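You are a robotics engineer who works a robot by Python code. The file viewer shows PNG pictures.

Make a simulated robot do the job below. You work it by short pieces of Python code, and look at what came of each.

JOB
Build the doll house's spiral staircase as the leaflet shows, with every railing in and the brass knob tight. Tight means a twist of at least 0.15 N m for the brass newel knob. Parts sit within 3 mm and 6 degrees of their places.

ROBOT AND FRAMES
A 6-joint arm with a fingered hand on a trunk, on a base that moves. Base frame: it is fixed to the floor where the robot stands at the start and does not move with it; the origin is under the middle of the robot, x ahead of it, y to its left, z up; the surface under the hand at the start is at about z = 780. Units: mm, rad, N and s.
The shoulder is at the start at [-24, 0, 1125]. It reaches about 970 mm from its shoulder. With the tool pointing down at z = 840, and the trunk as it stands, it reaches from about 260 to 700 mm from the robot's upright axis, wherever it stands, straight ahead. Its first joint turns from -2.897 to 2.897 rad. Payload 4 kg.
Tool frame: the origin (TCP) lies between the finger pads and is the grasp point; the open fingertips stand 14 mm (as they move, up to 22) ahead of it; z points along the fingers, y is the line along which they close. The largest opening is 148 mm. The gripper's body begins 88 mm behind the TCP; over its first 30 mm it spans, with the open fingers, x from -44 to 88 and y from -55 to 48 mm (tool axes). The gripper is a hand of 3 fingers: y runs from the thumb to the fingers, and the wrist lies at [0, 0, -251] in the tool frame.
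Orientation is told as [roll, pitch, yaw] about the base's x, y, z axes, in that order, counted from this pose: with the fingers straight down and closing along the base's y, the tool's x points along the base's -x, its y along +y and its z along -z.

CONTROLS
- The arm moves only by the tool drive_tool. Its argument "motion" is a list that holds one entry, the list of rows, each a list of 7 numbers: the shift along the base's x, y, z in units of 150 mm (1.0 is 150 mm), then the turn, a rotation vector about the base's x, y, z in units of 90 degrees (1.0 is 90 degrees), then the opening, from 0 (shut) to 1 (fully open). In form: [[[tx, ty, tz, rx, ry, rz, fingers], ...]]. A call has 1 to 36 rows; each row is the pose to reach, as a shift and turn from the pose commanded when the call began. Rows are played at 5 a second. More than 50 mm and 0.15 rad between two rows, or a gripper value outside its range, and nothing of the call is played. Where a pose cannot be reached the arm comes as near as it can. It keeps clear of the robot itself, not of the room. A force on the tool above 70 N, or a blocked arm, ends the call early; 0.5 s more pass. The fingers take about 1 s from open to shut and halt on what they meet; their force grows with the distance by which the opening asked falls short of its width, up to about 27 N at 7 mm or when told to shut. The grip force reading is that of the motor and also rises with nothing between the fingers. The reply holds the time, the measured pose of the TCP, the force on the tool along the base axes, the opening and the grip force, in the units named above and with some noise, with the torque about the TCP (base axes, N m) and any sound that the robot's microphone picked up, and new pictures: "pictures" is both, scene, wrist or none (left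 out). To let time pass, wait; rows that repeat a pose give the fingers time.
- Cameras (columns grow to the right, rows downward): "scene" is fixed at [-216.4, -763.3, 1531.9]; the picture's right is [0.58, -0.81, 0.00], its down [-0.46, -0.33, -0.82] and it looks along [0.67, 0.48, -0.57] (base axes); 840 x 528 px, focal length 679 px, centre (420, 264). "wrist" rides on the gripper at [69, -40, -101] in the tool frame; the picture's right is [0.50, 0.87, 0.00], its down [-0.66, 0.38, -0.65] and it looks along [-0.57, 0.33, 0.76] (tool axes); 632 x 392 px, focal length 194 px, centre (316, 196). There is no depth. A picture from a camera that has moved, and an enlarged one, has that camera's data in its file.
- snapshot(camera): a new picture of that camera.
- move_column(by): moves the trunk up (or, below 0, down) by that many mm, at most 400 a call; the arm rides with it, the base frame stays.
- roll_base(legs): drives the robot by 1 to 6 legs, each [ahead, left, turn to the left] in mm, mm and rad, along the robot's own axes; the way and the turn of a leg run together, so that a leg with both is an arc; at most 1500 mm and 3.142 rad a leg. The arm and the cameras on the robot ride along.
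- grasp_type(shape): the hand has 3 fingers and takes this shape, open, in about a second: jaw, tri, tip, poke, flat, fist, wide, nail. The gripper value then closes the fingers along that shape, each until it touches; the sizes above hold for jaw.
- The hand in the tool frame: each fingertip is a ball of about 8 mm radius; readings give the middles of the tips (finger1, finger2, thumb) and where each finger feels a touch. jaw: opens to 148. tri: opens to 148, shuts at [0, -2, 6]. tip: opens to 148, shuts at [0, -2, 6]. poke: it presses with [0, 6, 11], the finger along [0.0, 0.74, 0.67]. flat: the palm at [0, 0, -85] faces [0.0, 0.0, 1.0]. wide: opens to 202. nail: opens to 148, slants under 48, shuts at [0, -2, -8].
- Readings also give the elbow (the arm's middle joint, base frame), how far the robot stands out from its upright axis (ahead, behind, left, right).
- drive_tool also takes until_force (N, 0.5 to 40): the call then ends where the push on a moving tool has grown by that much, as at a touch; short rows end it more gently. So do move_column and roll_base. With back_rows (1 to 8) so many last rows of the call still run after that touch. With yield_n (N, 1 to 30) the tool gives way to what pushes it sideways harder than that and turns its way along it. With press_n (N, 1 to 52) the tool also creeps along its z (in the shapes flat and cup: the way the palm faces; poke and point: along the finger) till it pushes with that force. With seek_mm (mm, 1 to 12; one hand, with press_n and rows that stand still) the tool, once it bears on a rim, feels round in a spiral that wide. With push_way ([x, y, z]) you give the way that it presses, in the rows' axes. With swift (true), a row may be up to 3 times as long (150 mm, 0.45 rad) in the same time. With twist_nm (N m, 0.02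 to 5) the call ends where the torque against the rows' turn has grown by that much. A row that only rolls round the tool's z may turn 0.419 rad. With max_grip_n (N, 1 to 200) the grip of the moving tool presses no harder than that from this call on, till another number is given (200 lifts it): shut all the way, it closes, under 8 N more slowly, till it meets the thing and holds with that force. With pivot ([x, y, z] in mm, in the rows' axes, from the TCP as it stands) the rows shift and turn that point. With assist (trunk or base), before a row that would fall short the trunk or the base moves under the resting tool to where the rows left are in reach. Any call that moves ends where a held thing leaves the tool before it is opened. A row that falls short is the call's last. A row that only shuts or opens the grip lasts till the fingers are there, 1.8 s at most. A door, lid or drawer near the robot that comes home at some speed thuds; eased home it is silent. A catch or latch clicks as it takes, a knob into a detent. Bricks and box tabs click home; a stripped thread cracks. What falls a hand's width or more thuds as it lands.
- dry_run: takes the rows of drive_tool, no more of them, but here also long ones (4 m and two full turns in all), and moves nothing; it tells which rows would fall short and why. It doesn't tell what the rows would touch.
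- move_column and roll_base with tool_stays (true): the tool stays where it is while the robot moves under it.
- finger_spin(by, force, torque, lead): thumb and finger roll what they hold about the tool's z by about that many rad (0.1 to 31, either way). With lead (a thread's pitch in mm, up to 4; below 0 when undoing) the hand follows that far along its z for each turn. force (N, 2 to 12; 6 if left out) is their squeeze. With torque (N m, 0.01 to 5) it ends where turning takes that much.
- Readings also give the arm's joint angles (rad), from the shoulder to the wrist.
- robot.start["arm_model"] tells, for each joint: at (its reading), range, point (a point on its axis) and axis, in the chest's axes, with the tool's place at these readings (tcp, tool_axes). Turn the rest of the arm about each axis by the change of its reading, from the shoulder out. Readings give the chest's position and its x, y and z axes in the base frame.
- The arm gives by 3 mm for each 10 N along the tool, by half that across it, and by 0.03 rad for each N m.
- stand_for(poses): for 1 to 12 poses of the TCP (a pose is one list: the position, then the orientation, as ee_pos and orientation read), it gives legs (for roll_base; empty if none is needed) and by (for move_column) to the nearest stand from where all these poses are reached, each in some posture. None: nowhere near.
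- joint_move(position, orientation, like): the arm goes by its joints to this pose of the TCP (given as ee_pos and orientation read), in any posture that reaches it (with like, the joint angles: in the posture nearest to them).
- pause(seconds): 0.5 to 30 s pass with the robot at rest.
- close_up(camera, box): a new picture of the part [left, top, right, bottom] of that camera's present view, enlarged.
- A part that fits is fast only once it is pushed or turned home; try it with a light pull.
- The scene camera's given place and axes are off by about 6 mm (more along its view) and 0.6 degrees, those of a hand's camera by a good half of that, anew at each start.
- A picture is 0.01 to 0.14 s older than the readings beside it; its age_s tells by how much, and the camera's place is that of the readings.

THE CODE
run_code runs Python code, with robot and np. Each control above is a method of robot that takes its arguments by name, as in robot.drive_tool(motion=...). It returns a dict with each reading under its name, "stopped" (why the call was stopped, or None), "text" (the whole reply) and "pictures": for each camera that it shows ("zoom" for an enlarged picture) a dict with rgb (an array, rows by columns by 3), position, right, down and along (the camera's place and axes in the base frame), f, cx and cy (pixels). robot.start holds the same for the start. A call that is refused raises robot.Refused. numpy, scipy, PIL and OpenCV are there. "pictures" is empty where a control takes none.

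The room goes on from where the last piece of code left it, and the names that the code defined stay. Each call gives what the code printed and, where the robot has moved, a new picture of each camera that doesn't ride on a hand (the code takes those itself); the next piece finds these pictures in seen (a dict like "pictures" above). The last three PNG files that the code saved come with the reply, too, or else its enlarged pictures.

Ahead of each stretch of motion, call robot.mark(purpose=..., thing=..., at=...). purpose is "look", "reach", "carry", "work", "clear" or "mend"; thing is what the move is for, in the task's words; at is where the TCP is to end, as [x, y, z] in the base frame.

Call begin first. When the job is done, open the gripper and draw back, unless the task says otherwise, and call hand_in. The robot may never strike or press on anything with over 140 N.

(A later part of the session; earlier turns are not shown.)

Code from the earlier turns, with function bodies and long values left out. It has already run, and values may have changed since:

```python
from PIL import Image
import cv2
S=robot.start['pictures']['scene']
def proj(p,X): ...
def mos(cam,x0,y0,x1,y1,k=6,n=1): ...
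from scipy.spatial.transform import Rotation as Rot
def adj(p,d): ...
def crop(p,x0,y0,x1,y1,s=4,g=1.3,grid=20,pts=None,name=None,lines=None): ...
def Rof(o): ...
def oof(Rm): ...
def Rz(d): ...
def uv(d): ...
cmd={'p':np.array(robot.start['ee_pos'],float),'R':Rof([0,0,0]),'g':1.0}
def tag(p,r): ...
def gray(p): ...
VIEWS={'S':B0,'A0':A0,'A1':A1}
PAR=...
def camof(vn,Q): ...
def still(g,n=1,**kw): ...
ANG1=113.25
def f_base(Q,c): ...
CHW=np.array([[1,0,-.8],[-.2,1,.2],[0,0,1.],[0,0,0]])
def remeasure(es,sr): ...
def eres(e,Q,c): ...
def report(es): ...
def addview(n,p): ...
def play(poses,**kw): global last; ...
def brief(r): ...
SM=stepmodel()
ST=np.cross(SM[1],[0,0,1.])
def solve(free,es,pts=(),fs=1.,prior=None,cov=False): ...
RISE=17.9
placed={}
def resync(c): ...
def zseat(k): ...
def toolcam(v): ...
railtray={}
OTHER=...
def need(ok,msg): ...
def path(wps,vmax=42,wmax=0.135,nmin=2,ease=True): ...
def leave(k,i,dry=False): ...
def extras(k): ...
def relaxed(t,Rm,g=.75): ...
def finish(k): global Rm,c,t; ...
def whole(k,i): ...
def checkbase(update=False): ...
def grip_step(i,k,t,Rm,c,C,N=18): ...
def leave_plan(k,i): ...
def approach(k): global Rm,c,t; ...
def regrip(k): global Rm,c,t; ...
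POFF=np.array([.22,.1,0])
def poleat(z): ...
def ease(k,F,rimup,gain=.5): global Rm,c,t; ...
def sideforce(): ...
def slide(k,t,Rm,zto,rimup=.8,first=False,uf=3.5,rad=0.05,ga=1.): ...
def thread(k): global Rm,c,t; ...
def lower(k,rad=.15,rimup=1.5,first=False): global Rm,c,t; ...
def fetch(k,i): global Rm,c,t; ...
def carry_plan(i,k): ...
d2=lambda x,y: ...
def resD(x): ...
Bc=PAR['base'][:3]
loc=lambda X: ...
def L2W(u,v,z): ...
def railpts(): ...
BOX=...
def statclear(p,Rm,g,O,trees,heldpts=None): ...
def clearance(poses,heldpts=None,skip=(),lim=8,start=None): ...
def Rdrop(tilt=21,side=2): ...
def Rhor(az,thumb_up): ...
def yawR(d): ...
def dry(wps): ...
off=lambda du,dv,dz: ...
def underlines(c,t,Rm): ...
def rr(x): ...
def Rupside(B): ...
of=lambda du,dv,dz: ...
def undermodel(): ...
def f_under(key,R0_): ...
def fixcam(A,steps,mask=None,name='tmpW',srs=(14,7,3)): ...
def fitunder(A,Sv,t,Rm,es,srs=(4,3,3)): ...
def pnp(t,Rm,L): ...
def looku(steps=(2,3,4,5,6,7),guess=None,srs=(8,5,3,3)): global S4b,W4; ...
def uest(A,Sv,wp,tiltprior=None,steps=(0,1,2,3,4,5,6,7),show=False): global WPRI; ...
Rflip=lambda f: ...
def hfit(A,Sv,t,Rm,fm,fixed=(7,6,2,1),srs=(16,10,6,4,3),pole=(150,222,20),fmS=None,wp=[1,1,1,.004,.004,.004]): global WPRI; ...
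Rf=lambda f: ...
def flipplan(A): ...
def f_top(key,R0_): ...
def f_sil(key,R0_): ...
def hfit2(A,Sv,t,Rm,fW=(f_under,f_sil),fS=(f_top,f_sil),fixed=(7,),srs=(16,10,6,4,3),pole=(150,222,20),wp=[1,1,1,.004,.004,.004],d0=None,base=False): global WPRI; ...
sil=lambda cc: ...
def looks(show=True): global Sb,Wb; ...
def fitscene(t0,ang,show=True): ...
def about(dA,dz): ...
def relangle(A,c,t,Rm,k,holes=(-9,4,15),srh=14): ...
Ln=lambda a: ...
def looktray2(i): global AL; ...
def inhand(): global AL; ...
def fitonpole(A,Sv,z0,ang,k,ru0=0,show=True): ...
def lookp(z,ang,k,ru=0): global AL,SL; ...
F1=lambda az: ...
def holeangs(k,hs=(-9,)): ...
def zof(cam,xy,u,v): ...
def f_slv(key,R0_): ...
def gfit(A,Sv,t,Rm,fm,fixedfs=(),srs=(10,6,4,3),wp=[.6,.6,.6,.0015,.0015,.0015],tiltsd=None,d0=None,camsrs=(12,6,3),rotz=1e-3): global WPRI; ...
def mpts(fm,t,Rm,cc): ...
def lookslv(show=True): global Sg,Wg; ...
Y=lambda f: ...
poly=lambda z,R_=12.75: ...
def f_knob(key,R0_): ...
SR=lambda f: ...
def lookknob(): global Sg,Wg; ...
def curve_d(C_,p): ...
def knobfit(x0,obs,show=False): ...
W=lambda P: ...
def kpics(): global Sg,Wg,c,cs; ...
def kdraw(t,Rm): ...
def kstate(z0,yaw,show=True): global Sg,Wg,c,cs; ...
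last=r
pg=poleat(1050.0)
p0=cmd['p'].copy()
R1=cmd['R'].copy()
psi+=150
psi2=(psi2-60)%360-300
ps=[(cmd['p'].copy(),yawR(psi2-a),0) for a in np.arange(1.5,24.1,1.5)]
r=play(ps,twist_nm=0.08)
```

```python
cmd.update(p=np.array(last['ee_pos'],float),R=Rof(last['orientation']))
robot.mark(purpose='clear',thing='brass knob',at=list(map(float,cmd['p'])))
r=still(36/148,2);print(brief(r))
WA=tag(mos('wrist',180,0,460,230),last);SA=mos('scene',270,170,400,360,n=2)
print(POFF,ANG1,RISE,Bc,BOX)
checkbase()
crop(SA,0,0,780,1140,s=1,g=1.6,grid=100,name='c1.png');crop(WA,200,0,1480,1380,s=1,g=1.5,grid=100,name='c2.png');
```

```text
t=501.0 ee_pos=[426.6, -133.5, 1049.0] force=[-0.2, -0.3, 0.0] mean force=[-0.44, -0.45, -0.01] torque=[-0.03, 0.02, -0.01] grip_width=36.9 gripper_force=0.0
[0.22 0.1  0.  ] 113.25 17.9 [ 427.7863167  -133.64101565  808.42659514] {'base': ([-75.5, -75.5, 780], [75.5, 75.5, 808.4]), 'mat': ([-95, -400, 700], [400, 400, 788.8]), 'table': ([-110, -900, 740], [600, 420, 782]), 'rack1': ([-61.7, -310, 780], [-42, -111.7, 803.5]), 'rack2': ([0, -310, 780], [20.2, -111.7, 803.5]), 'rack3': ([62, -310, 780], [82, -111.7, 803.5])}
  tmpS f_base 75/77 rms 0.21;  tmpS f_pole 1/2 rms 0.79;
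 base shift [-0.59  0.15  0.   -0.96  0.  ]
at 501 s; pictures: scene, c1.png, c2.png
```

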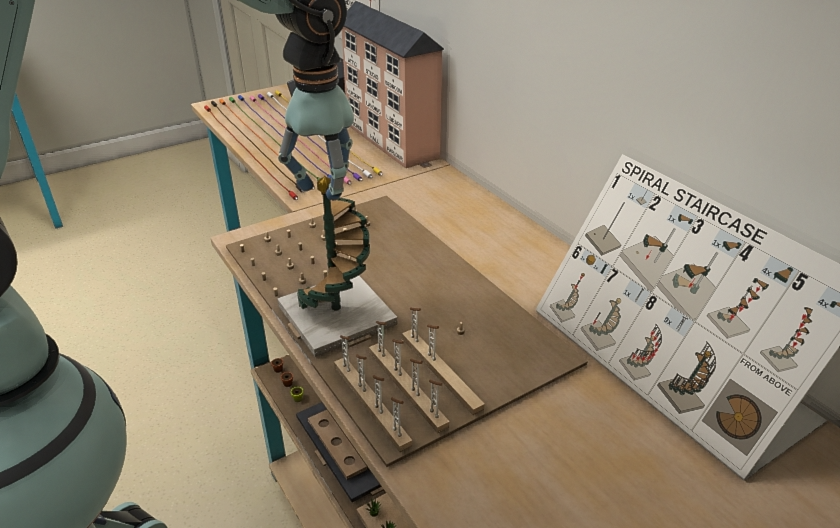

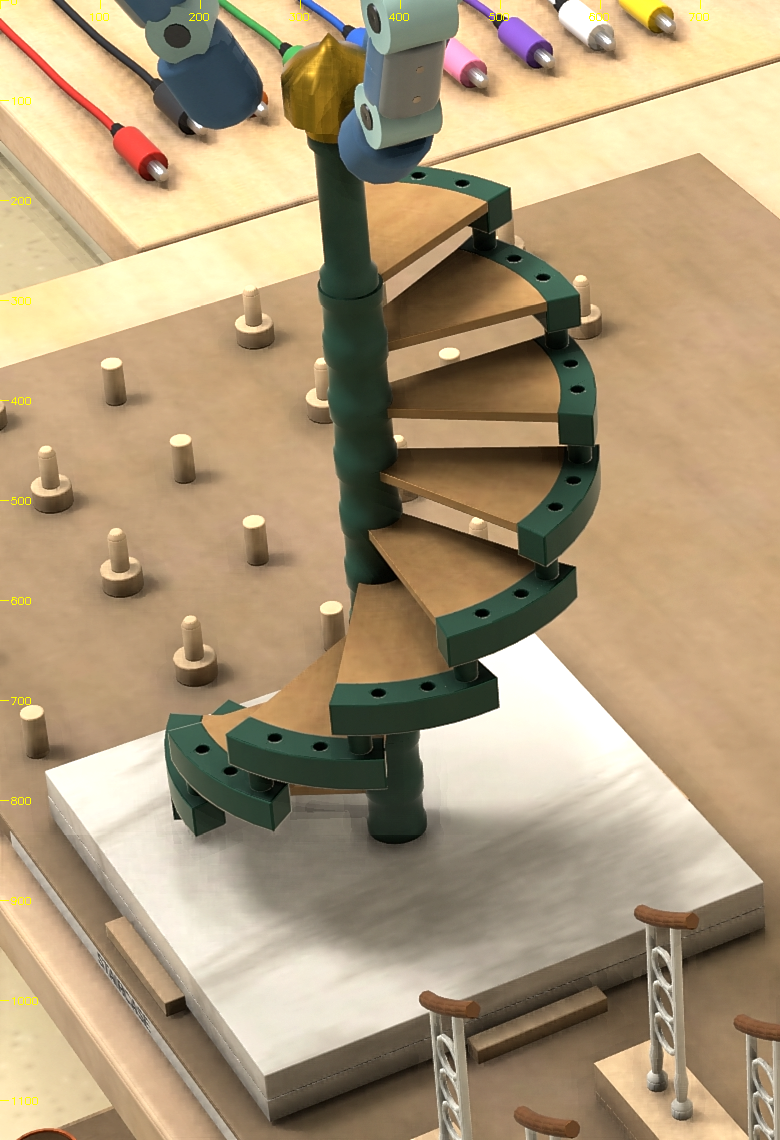

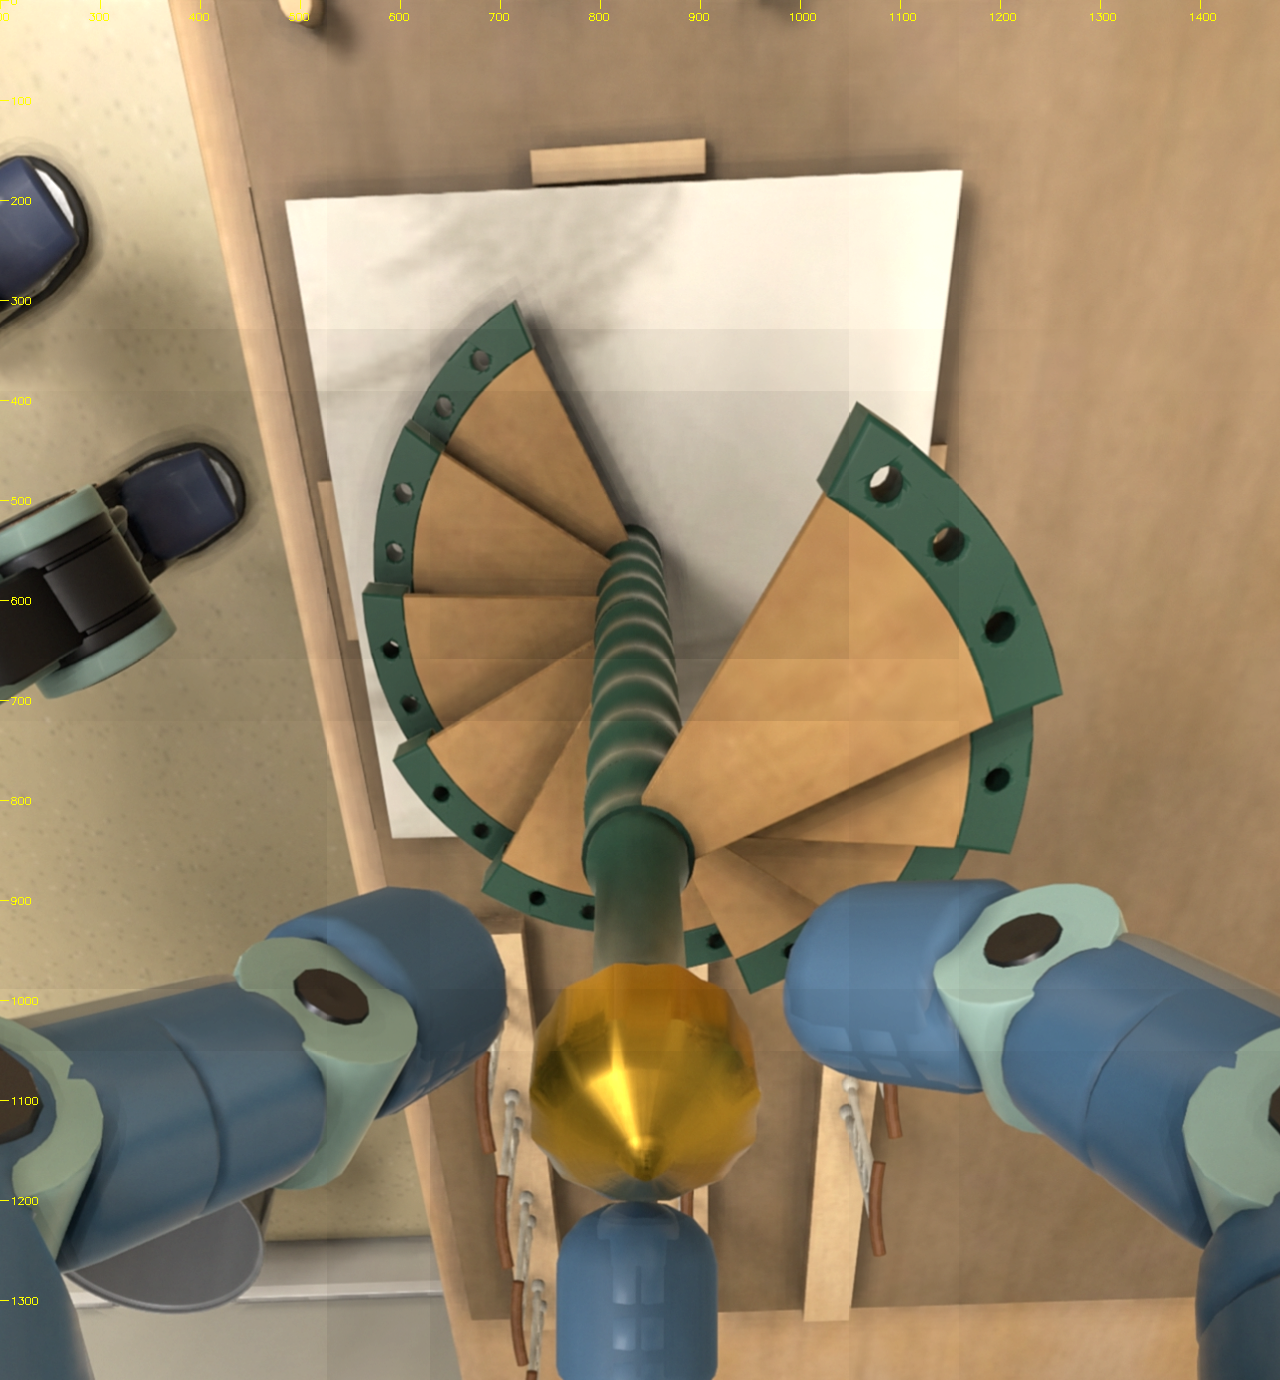

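```python
B0=PAR['base'].copy()
def f_lev(k):
    def f(Q,c):
        x=Q[f'st{k}'];B=Q['base'];t=np.r_[B[:2]+POFF[:2]+np.array(Q['ptilt'])*(x[1]-B[2])/237,x[1]];Rm=Rz(x[0]);return SM[0][RIMI]@Rm.T+t,SM[1][RIMI]@Rm.T,ST[RIMI]@Rm.T,SM[2][RIMI]
    return f
RIMI=np.linalg.norm(SM[0][:,:2],axis=1)>20
def fitall(views,init=None):
    for k in range(10):
        if f'st{k}' not in PAR: PAR[f'st{k}']=np.array([113.0+30*k-(.9+.25*k),PAR['base'][2]+17.88*(k+1)])
    es=[];free=['base']+[f'st{k}' for k in range(10)];names=[]
    for i,v in enumerate(views):
        n=f'tv{i}';addview(n,v);names.append(n)
        if v['cam']=='wrist': free.append('d'+n)
        es+=[dict(v=n,f=f_,mask=None,sig=1.) for f_ in[f_base]+[f_lev(k) for k in range(10)]]
    Bq=PAR['base'].copy()
    pr=lambda Q:np.r_[(Q['base'][2]-Bq[2])*1e2,(Q['base'][4]-Bq[4])*1e2,np.diff([Q[f'st{k}'][1] for k in range(10)],2)/.03,(Q['st0'][1]-Q['base'][2]-17.88)/.05]
    for sr in(10,6,4,3): remeasure(es,sr);sd=solve(free,es,fs=max(1,sr/4),prior=pr)
    report(es);cams=[camof(n,PAR) for n in names]
    for n in names: del VIEWS[n];PAR.pop('d'+n,None)
    print('base',(PAR['base']-B0).round(2))
    for k in range(10):
        x=PAR[f'st{k}'];placed[k]=(poleat(x[1]),Rz(x[0]));print(k+1,x.round(2),'vs nominal',round(x[0]-(PAR['base'][3]+135+30*k),2),sd[f'st{k}'].round(2))
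    return cams
PAR['base']=B0+[-.59,.15,0,-.96,0]
cw,cs=fitall([WA,SA]);print(B0[3]+135,PAR['brass'])
pts=lambda cc:np.vstack([proj(cc,SM[0][RIMI]@placed[j][1].T+placed[j][0]) for j in range(10)])
crop(WA,500,250,1320,1050,s=1,g=1.5,grid=100,pts=pts(cw),name='c2.png');
```

```text
tv0 f_base 63/63 rms 0.43;  tv0 f_lev 34/44 rms 0.43;  tv0 f_lev 40/50 rms 0.53;  tv0 f_lev 49/53 rms 0.63;  tv0 f_lev 48/56 rms 0.55;  tv0 f_lev 45/48 rms 0.45;  tv0 f_lev 16/17 rms 0.33;  tv0 f_lev 27/30 rms 0.54;  tv0 f_lev 8/9 rms 0.58;  tv0 f_lev 31/34 rms 0.54;  tv0 f_lev 59/71 rms 0.66;  tv1 f_base 75/77 rms 0.27;  tv1 f_lev 2/8 rms 1.14;  tv1 f_lev 7/11 rms 0.78;  tv1 f_lev 42/45 rms 0.47;  tv1 f_lev 53/56 rms 0.40;  tv1 f_lev 55/58 rms 0.42;  tv1 f_lev 53/56 rms 0.43;  tv1 f_lev 51/52 rms 0.41;  tv1 f_lev 52/55 rms 0.30;  tv1 f_lev 55/59 rms 0.34;  tv1 f_lev 57/61 rms 0.35;
base [-0.57  0.26 -0.   -0.93 -0.  ]
1 [111.92 826.34] vs nominal -0.45 [0.12 0.05]
2 [142.58 844.25] vs nominal 0.21 [0.1  0.05]
3 [171.71 862.16] vs nominal -0.66 [0.08 0.05]
4 [201.63 880.04] vs nominal -0.74 [0.07 0.05]
5 [231.31 897.93] vs nominal -1.06 [0.06 0.06]
6 [260.95 915.81] vs nominal -1.42 [0.08 0.06]
7 [290.48 933.69] vs nominal -1.89 [0.09 0.06]
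8 [320.12 951.58] vs nominal -2.25 [0.13 0.06]
9 [349.56 969.47] vs nominal -2.81 [0.07 0.05]
10 [379.07 987.37] vs nominal -3.3 [0.07 0.06]
113.30160277581447 [56.66623091 98.23510636]
at 501 s; pictures: c2.png
```

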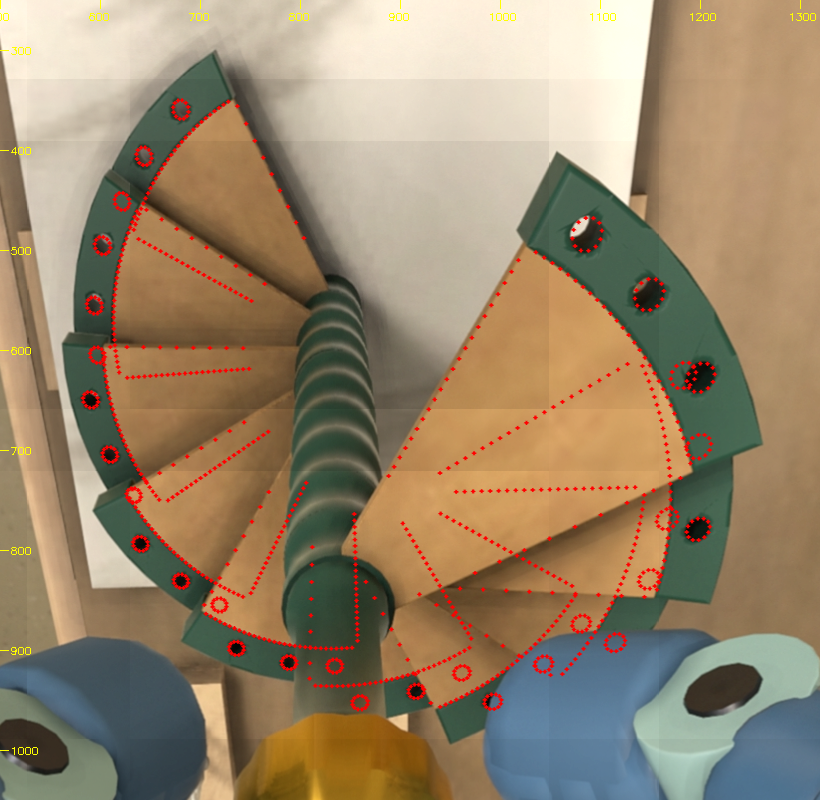

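```python
resync(cw);p0=cmd['p'].copy();pg=poleat(992.0);g=97.6/148
OTHER['sleeve']=np.array([poleat(z) for z in np.arange(990,1028,4.)]);OTHER['knob']=np.array([poleat(z) for z in(1042,1048)])
a0=np.degrees(np.arctan2(*(cmd['R']@uv(30))[[1,0]]))%360;print(a0)
ps=[(p0+(pg-p0)*f,F1(az%360 if az%360>200 else az),g_/148) for f,az,g_ in((.03,360,60),(.2,354,88),(.5,348,97.6),(.8,345,97.6),(.96,345,97.6),(1,347,97.6))]
cl=clearance(ps);print(cl);need(all(v[0]>0 for v in cl.values()),'clearance')
robot.mark(purpose='mend',thing='step 10',at=list(map(float,pg)))
r=play(ps);print(brief(r),r.get('touch'))
r=play([(pg,F1(az),g) for az in np.arange(349,356.6,1.25)]+[(pg,F1(356.5),g)],until_force=5);print(brief(r),r['fingertips'],r.get('touch'))
WA=tag(mos('wrist',180,0,460,230),last);SA=mos('scene',270,170,400,360,n=1)
for k,d in zip(range(5,10),(.2,.7,1.4,2.3,3.2)): PAR[f'st{k}'][0]+=d
cw,cs=fitall([WA,SA])
crop(SA,200,100,700,700,s=2,g=1.6,grid=100,pts=pts(cs),name='c1.png');
```

```text
5.488898147507402
{('step10', 'tip'): (2.3, 5)}
t=502.7 ee_pos=[427.6, -132.9, 992.4] force=[0.3, 0.7, -0.4] torque=[-0.04, 0.0, 0.04] grip_width=96.3 gripper_force=0.1 None
t=504.4 ee_pos=[427.5, -133.1, 992.1] force=[-0.2, -0.6, -0.5] torque=[0.01, 0.0, 0.02] grip_width=96.2 gripper_force=0.0 [[49.0, 29.4, 5.7], [-49.6, 28.3, 6.4], [0.5, -57.2, 6.9]] None
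  tv0 f_base 52/53 rms 0.46;  tv0 f_lev 37/44 rms 0.64;  tv0 f_lev 42/48 rms 0.46;  tv0 f_lev 48/49 rms 0.53;  tv0 f_lev 46/47 rms 0.46;  tv0 f_lev 21/23 rms 0.58;  tv0 f_lev 25/26 rms 0.64;  tv0 f_lev 29/29 rms 0.57;  tv0 f_lev 24/28 rms 0.59;  tv0 f_lev 5/13 rms 0.82;  tv0 f_lev 53/65 rms 0.62;  tv1 f_base 75/76 rms 0.32;  tv1 f_lev 4/5 rms 0.90;  tv1 f_lev 10/13 rms 0.58;  tv1 f_lev 44/47 rms 0.47;  tv1 f_lev 52/55 rms 0.44;  tv1 f_lev 55/58 rms 0.46;  tv1 f_lev 51/53 rms 0.37;  tv1 f_lev 53/54 rms 0.41;  tv1 f_lev 58/60 rms 0.56;  tv1 f_lev 50/52 rms 0.33;  tv1 f_lev 25/25 rms 0.42;
base [-0.6   0.29 -0.   -0.94 -0.  ]
1 [112.05 826.33] vs nominal -0.31 [0.12 0.05]
2 [143.21 844.24] vs nominal 0.85 [0.08 0.04]
3 [172.61 862.15] vs nominal 0.25 [0.07 0.05]
4 [202.69 880.04] vs nominal 0.33 [0.07 0.05]
5 [232.84 897.91] vs nominal 0.48 [0.07 0.05]
6 [263.02 915.78] vs nominal 0.66 [0.07 0.06]
7 [292.77 933.62] vs nominal 0.41 [0.07 0.05]
8 [323.08 951.45] vs nominal 0.72 [0.08 0.05]
9 [353.44 969.28] vs nominal 1.08 [0.08 0.05]
10 [383.58 987.12] vs nominal 1.22 [0.07 0.07]
at 505 s; pictures: scene, c1.png
```

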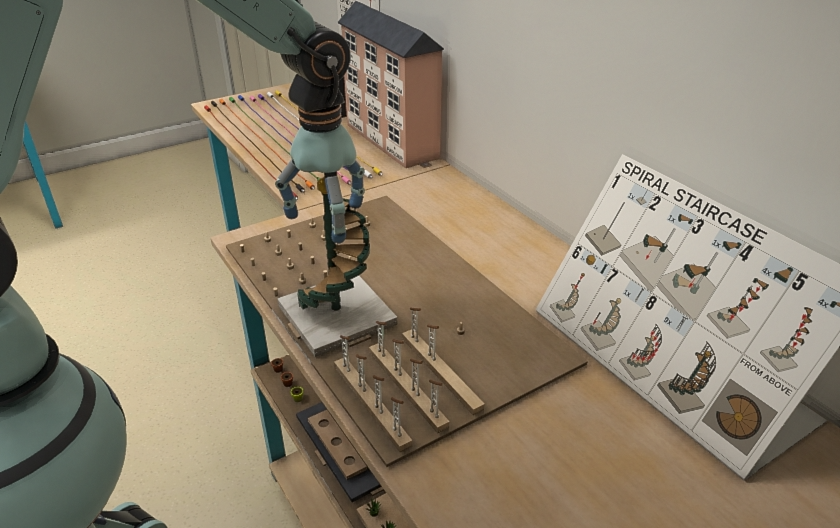

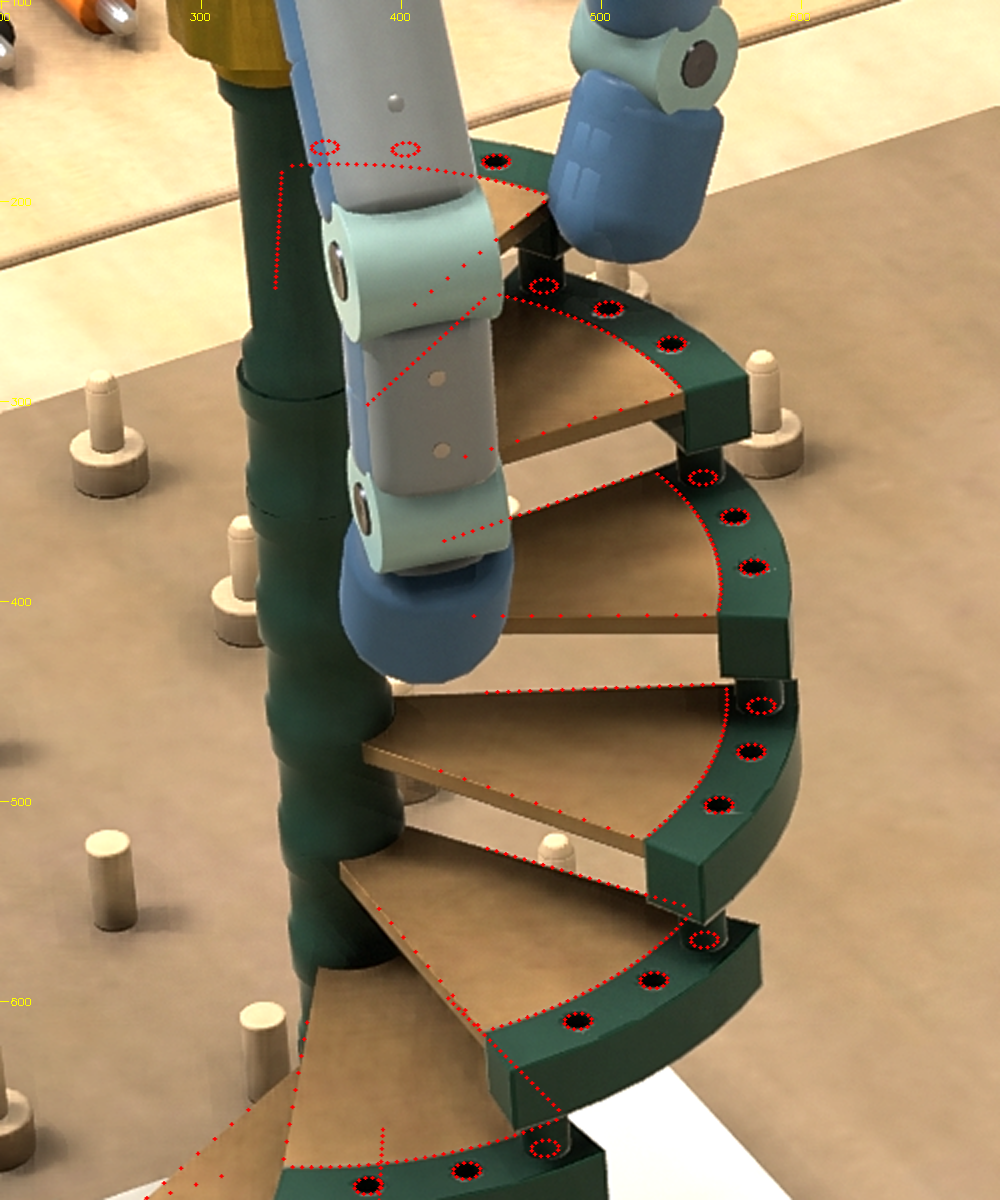

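```python
import inspect
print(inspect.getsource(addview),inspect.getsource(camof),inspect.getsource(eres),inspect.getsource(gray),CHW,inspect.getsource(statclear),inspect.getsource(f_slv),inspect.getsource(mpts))
full=robot.snapshot(camera='scene')['pictures']['scene']
Image.fromarray(full['rgb']).save('full.png')
U=np.array([proj(S,railtray[j][0]+[0,0,z]) for j in range(10) for z in (0,70)]);print(U.min(0),U.max(0))
SR=mos('scene',int(U[:,0].min())-20,int(U[:,1].min())-12,int(U[:,0].max())+20,int(U[:,1].max())+20,n=4)
print(SR['rgb'].shape)
crop(SR,0,0,SR['rgb'].shape[1],SR['rgb'].shape[0],s=1.6,g=1.2,grid=50,name='a.png');
```

```text
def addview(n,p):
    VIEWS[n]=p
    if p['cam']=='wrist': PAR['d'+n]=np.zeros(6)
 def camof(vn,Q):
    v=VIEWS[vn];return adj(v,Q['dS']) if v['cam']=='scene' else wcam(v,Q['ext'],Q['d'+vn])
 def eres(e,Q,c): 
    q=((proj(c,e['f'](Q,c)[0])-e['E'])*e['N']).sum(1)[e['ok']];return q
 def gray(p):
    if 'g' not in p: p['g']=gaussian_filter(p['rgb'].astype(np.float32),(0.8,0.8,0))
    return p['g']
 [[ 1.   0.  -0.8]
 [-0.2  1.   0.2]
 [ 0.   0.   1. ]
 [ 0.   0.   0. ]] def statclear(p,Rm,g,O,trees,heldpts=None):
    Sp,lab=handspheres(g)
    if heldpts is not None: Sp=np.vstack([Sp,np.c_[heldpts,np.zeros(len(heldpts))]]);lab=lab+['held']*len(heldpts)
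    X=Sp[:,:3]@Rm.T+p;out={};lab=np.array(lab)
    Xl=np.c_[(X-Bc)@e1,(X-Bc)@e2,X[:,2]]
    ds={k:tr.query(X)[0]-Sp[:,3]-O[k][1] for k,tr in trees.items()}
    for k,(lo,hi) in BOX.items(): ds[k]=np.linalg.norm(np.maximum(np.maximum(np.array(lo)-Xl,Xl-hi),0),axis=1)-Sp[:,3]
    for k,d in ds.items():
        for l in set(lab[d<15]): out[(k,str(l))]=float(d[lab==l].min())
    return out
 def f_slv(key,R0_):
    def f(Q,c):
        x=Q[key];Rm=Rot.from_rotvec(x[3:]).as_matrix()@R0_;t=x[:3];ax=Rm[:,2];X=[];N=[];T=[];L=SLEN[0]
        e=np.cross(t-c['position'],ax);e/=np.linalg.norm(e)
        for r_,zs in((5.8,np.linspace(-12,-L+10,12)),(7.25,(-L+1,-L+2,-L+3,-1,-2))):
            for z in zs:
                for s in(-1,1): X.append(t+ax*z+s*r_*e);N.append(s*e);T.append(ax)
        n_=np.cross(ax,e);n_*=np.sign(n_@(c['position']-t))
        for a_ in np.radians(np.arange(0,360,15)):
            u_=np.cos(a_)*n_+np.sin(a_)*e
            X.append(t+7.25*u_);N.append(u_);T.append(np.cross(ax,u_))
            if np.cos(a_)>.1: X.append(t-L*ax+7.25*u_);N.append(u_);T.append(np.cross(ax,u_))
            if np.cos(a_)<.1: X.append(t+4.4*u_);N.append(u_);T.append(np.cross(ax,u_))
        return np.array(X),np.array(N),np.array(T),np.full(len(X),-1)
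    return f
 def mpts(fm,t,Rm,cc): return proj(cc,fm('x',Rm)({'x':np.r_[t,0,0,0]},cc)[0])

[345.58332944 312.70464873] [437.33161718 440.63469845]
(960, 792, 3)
at 505 s; pictures: full.png, a.png
```

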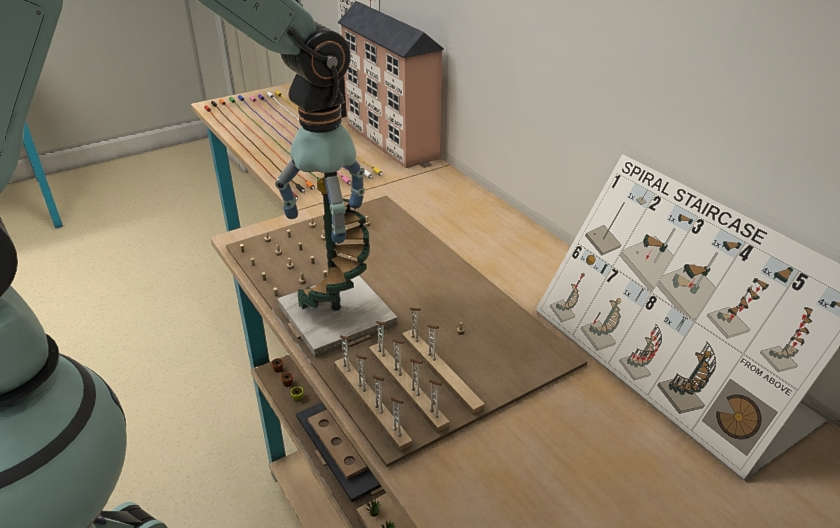

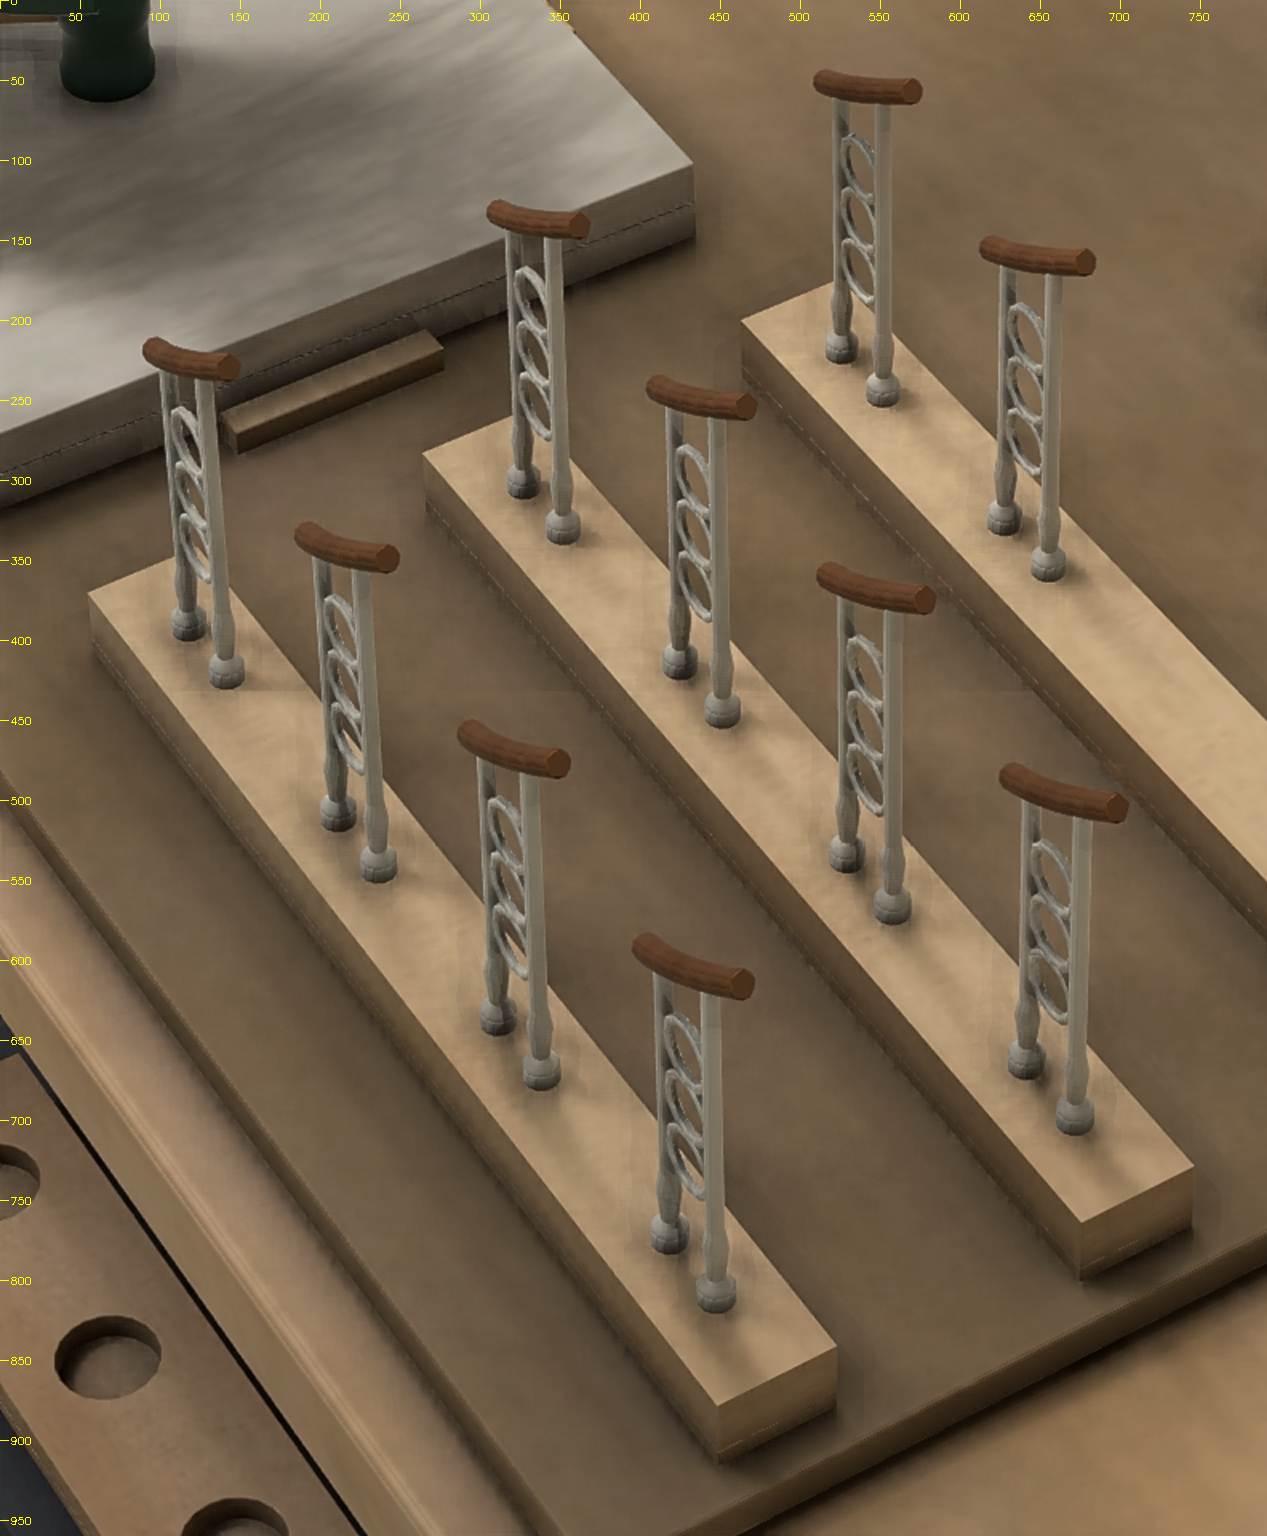

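```python
L=mos('scene',580,270,730,410,n=2)
crop(L,0,0,900,840,s=1.5,g=1.1,grid=0,name='a.png')
SA=mos('scene',270,170,400,360,n=3)
crop(SA,0,0,780,1140,s=1.3,g=1.4,grid=50,name='b.png')
WA=tag(mos('wrist',100,0,530,392),last)
crop(WA,0,0,2580,2352,s=.55,g=1.4,grid=200,name='c.png');
```

```text
at 505 s; pictures: a.png, b.png, c.png
```

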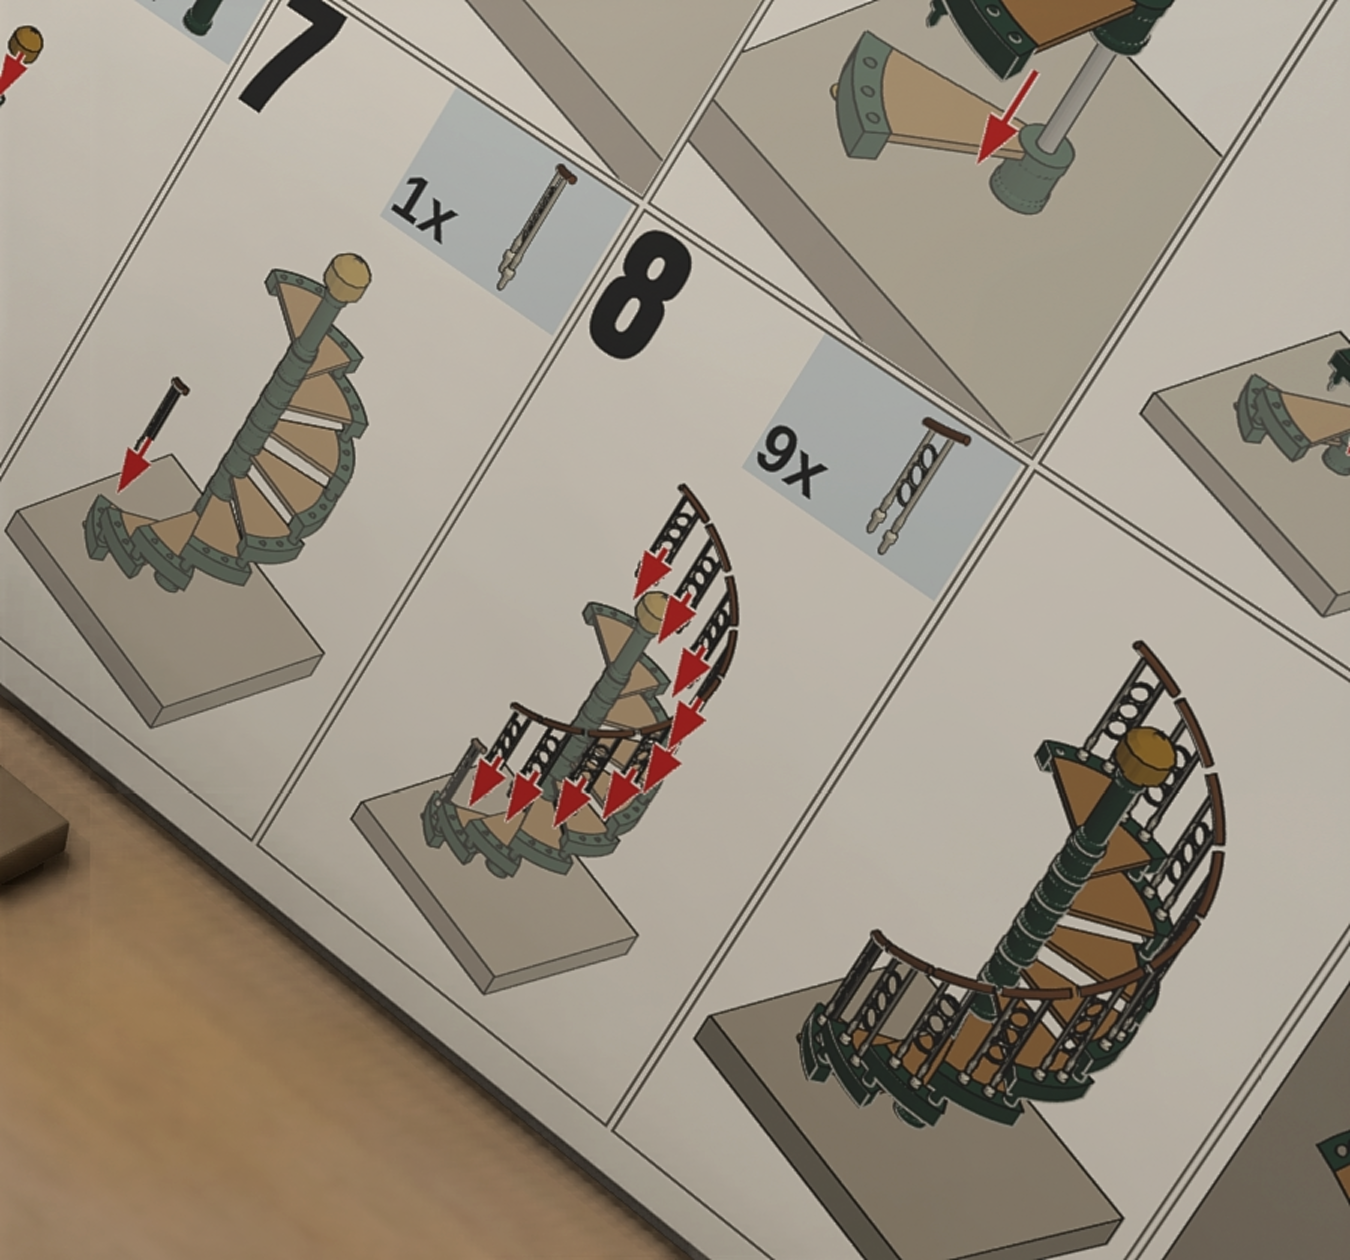

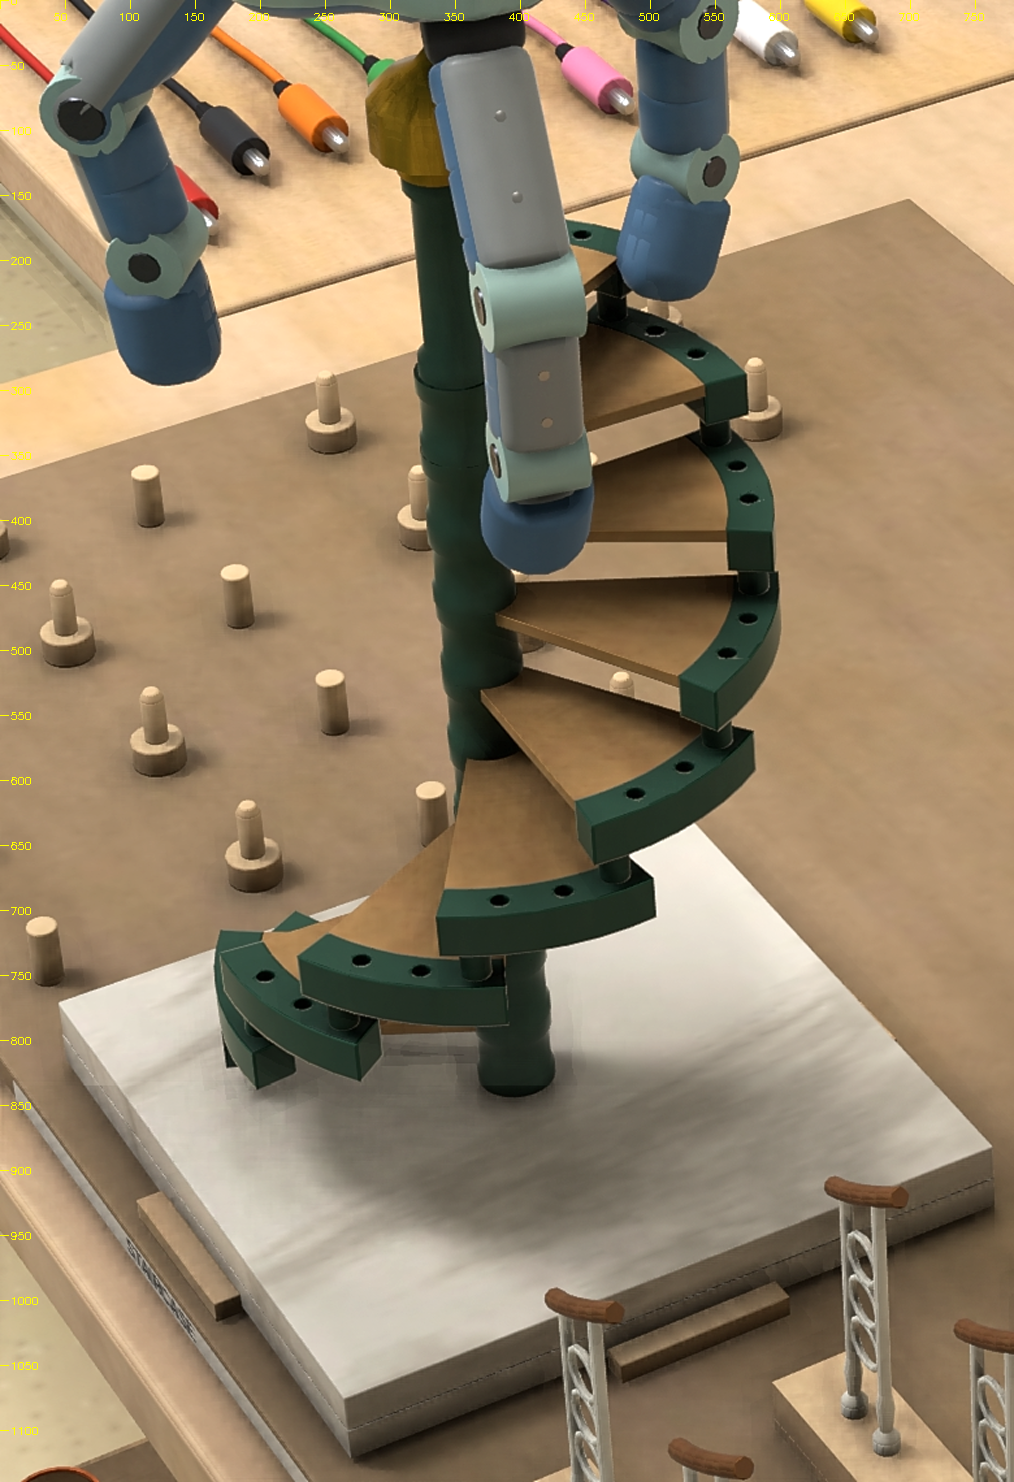

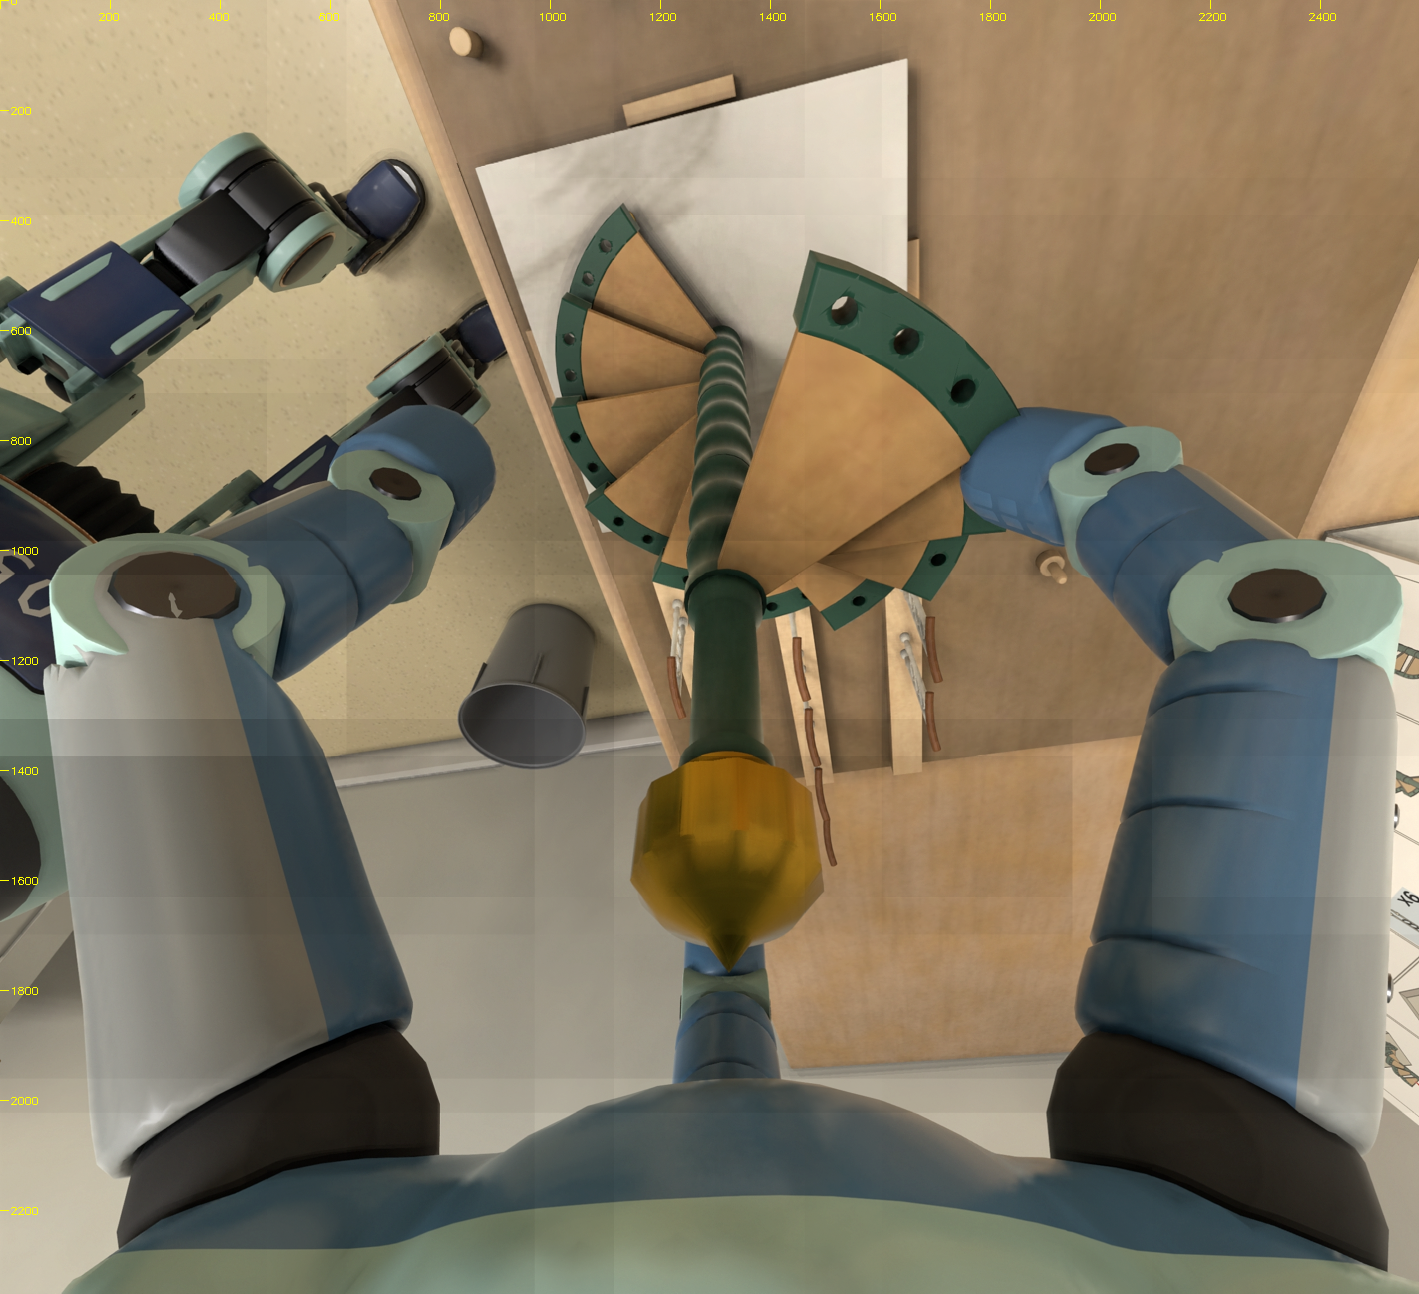

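```python
cS=adj(SR,PAR['dS'])
def rectify(pic,c,t,Rm,y0,y1,z0,z1,s=12,x=0,g=1.3):
    yy,zz=np.meshgrid(np.arange(y0,y1,1/s),np.arange(z1,z0,-1/s))
    X=np.stack([np.full_like(yy,x),yy,zz],-1)@Rm.T+t
    U=proj(c,X).astype(np.float32)
    im=cv2.remap(pic['rgb'],U[...,0],U[...,1],cv2.INTER_CUBIC)
    im=np.clip(im*g,0,255).astype(np.uint8)
    for z in range(int(np.ceil(z0/5))*5,int(z1),5):
        Y=int((z1-z)*s);cv2.line(im,(0,Y),(10,Y),(255,255,0),1);cv2.putText(im,str(z),(12,Y+4),0,.4,(255,255,0),1)
    for y in range(int(np.ceil(y0/5))*5,int(y1),5):
        X_=int((y-y0)*s);cv2.line(im,(X_,0),(X_,10),(255,255,0),1);cv2.putText(im,str(y),(X_-8,22),0,.4,(255,255,0),1)
    return im
ims=[rectify(SR,cS,*railtray[j],-22,22,-8,78) for j in (0,3,9)]
Image.fromarray(np.hstack(ims)).save('a.png')
u=proj(cS,railtray[3][0]).astype(int)
crop(SR,u[0]-70,u[1]-220,u[0]+70,u[1]+50,s=5,g=1.3,grid=20,name='b.png')
print(railtray[3], np.linalg.norm(railtray[3][0]-cS['position'])/cS['f'])
L2=mos('scene',660,330,720,380,n=6)
crop(L2,130,40,290,220,s=6,g=1.1,grid=0,name='c.png');
```

```text
(array([ 275.32151362, -376.69361041,  803.5       ]), array([[-0.92913257, -0.36974676,  0.        ],
       [ 0.36974676, -0.92913257,  0.        ],
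       [ 0.        ,  0.        ,  1.        ]])) 0.237242358899059
at 505 s; pictures: a.png, b.png, c.png
```

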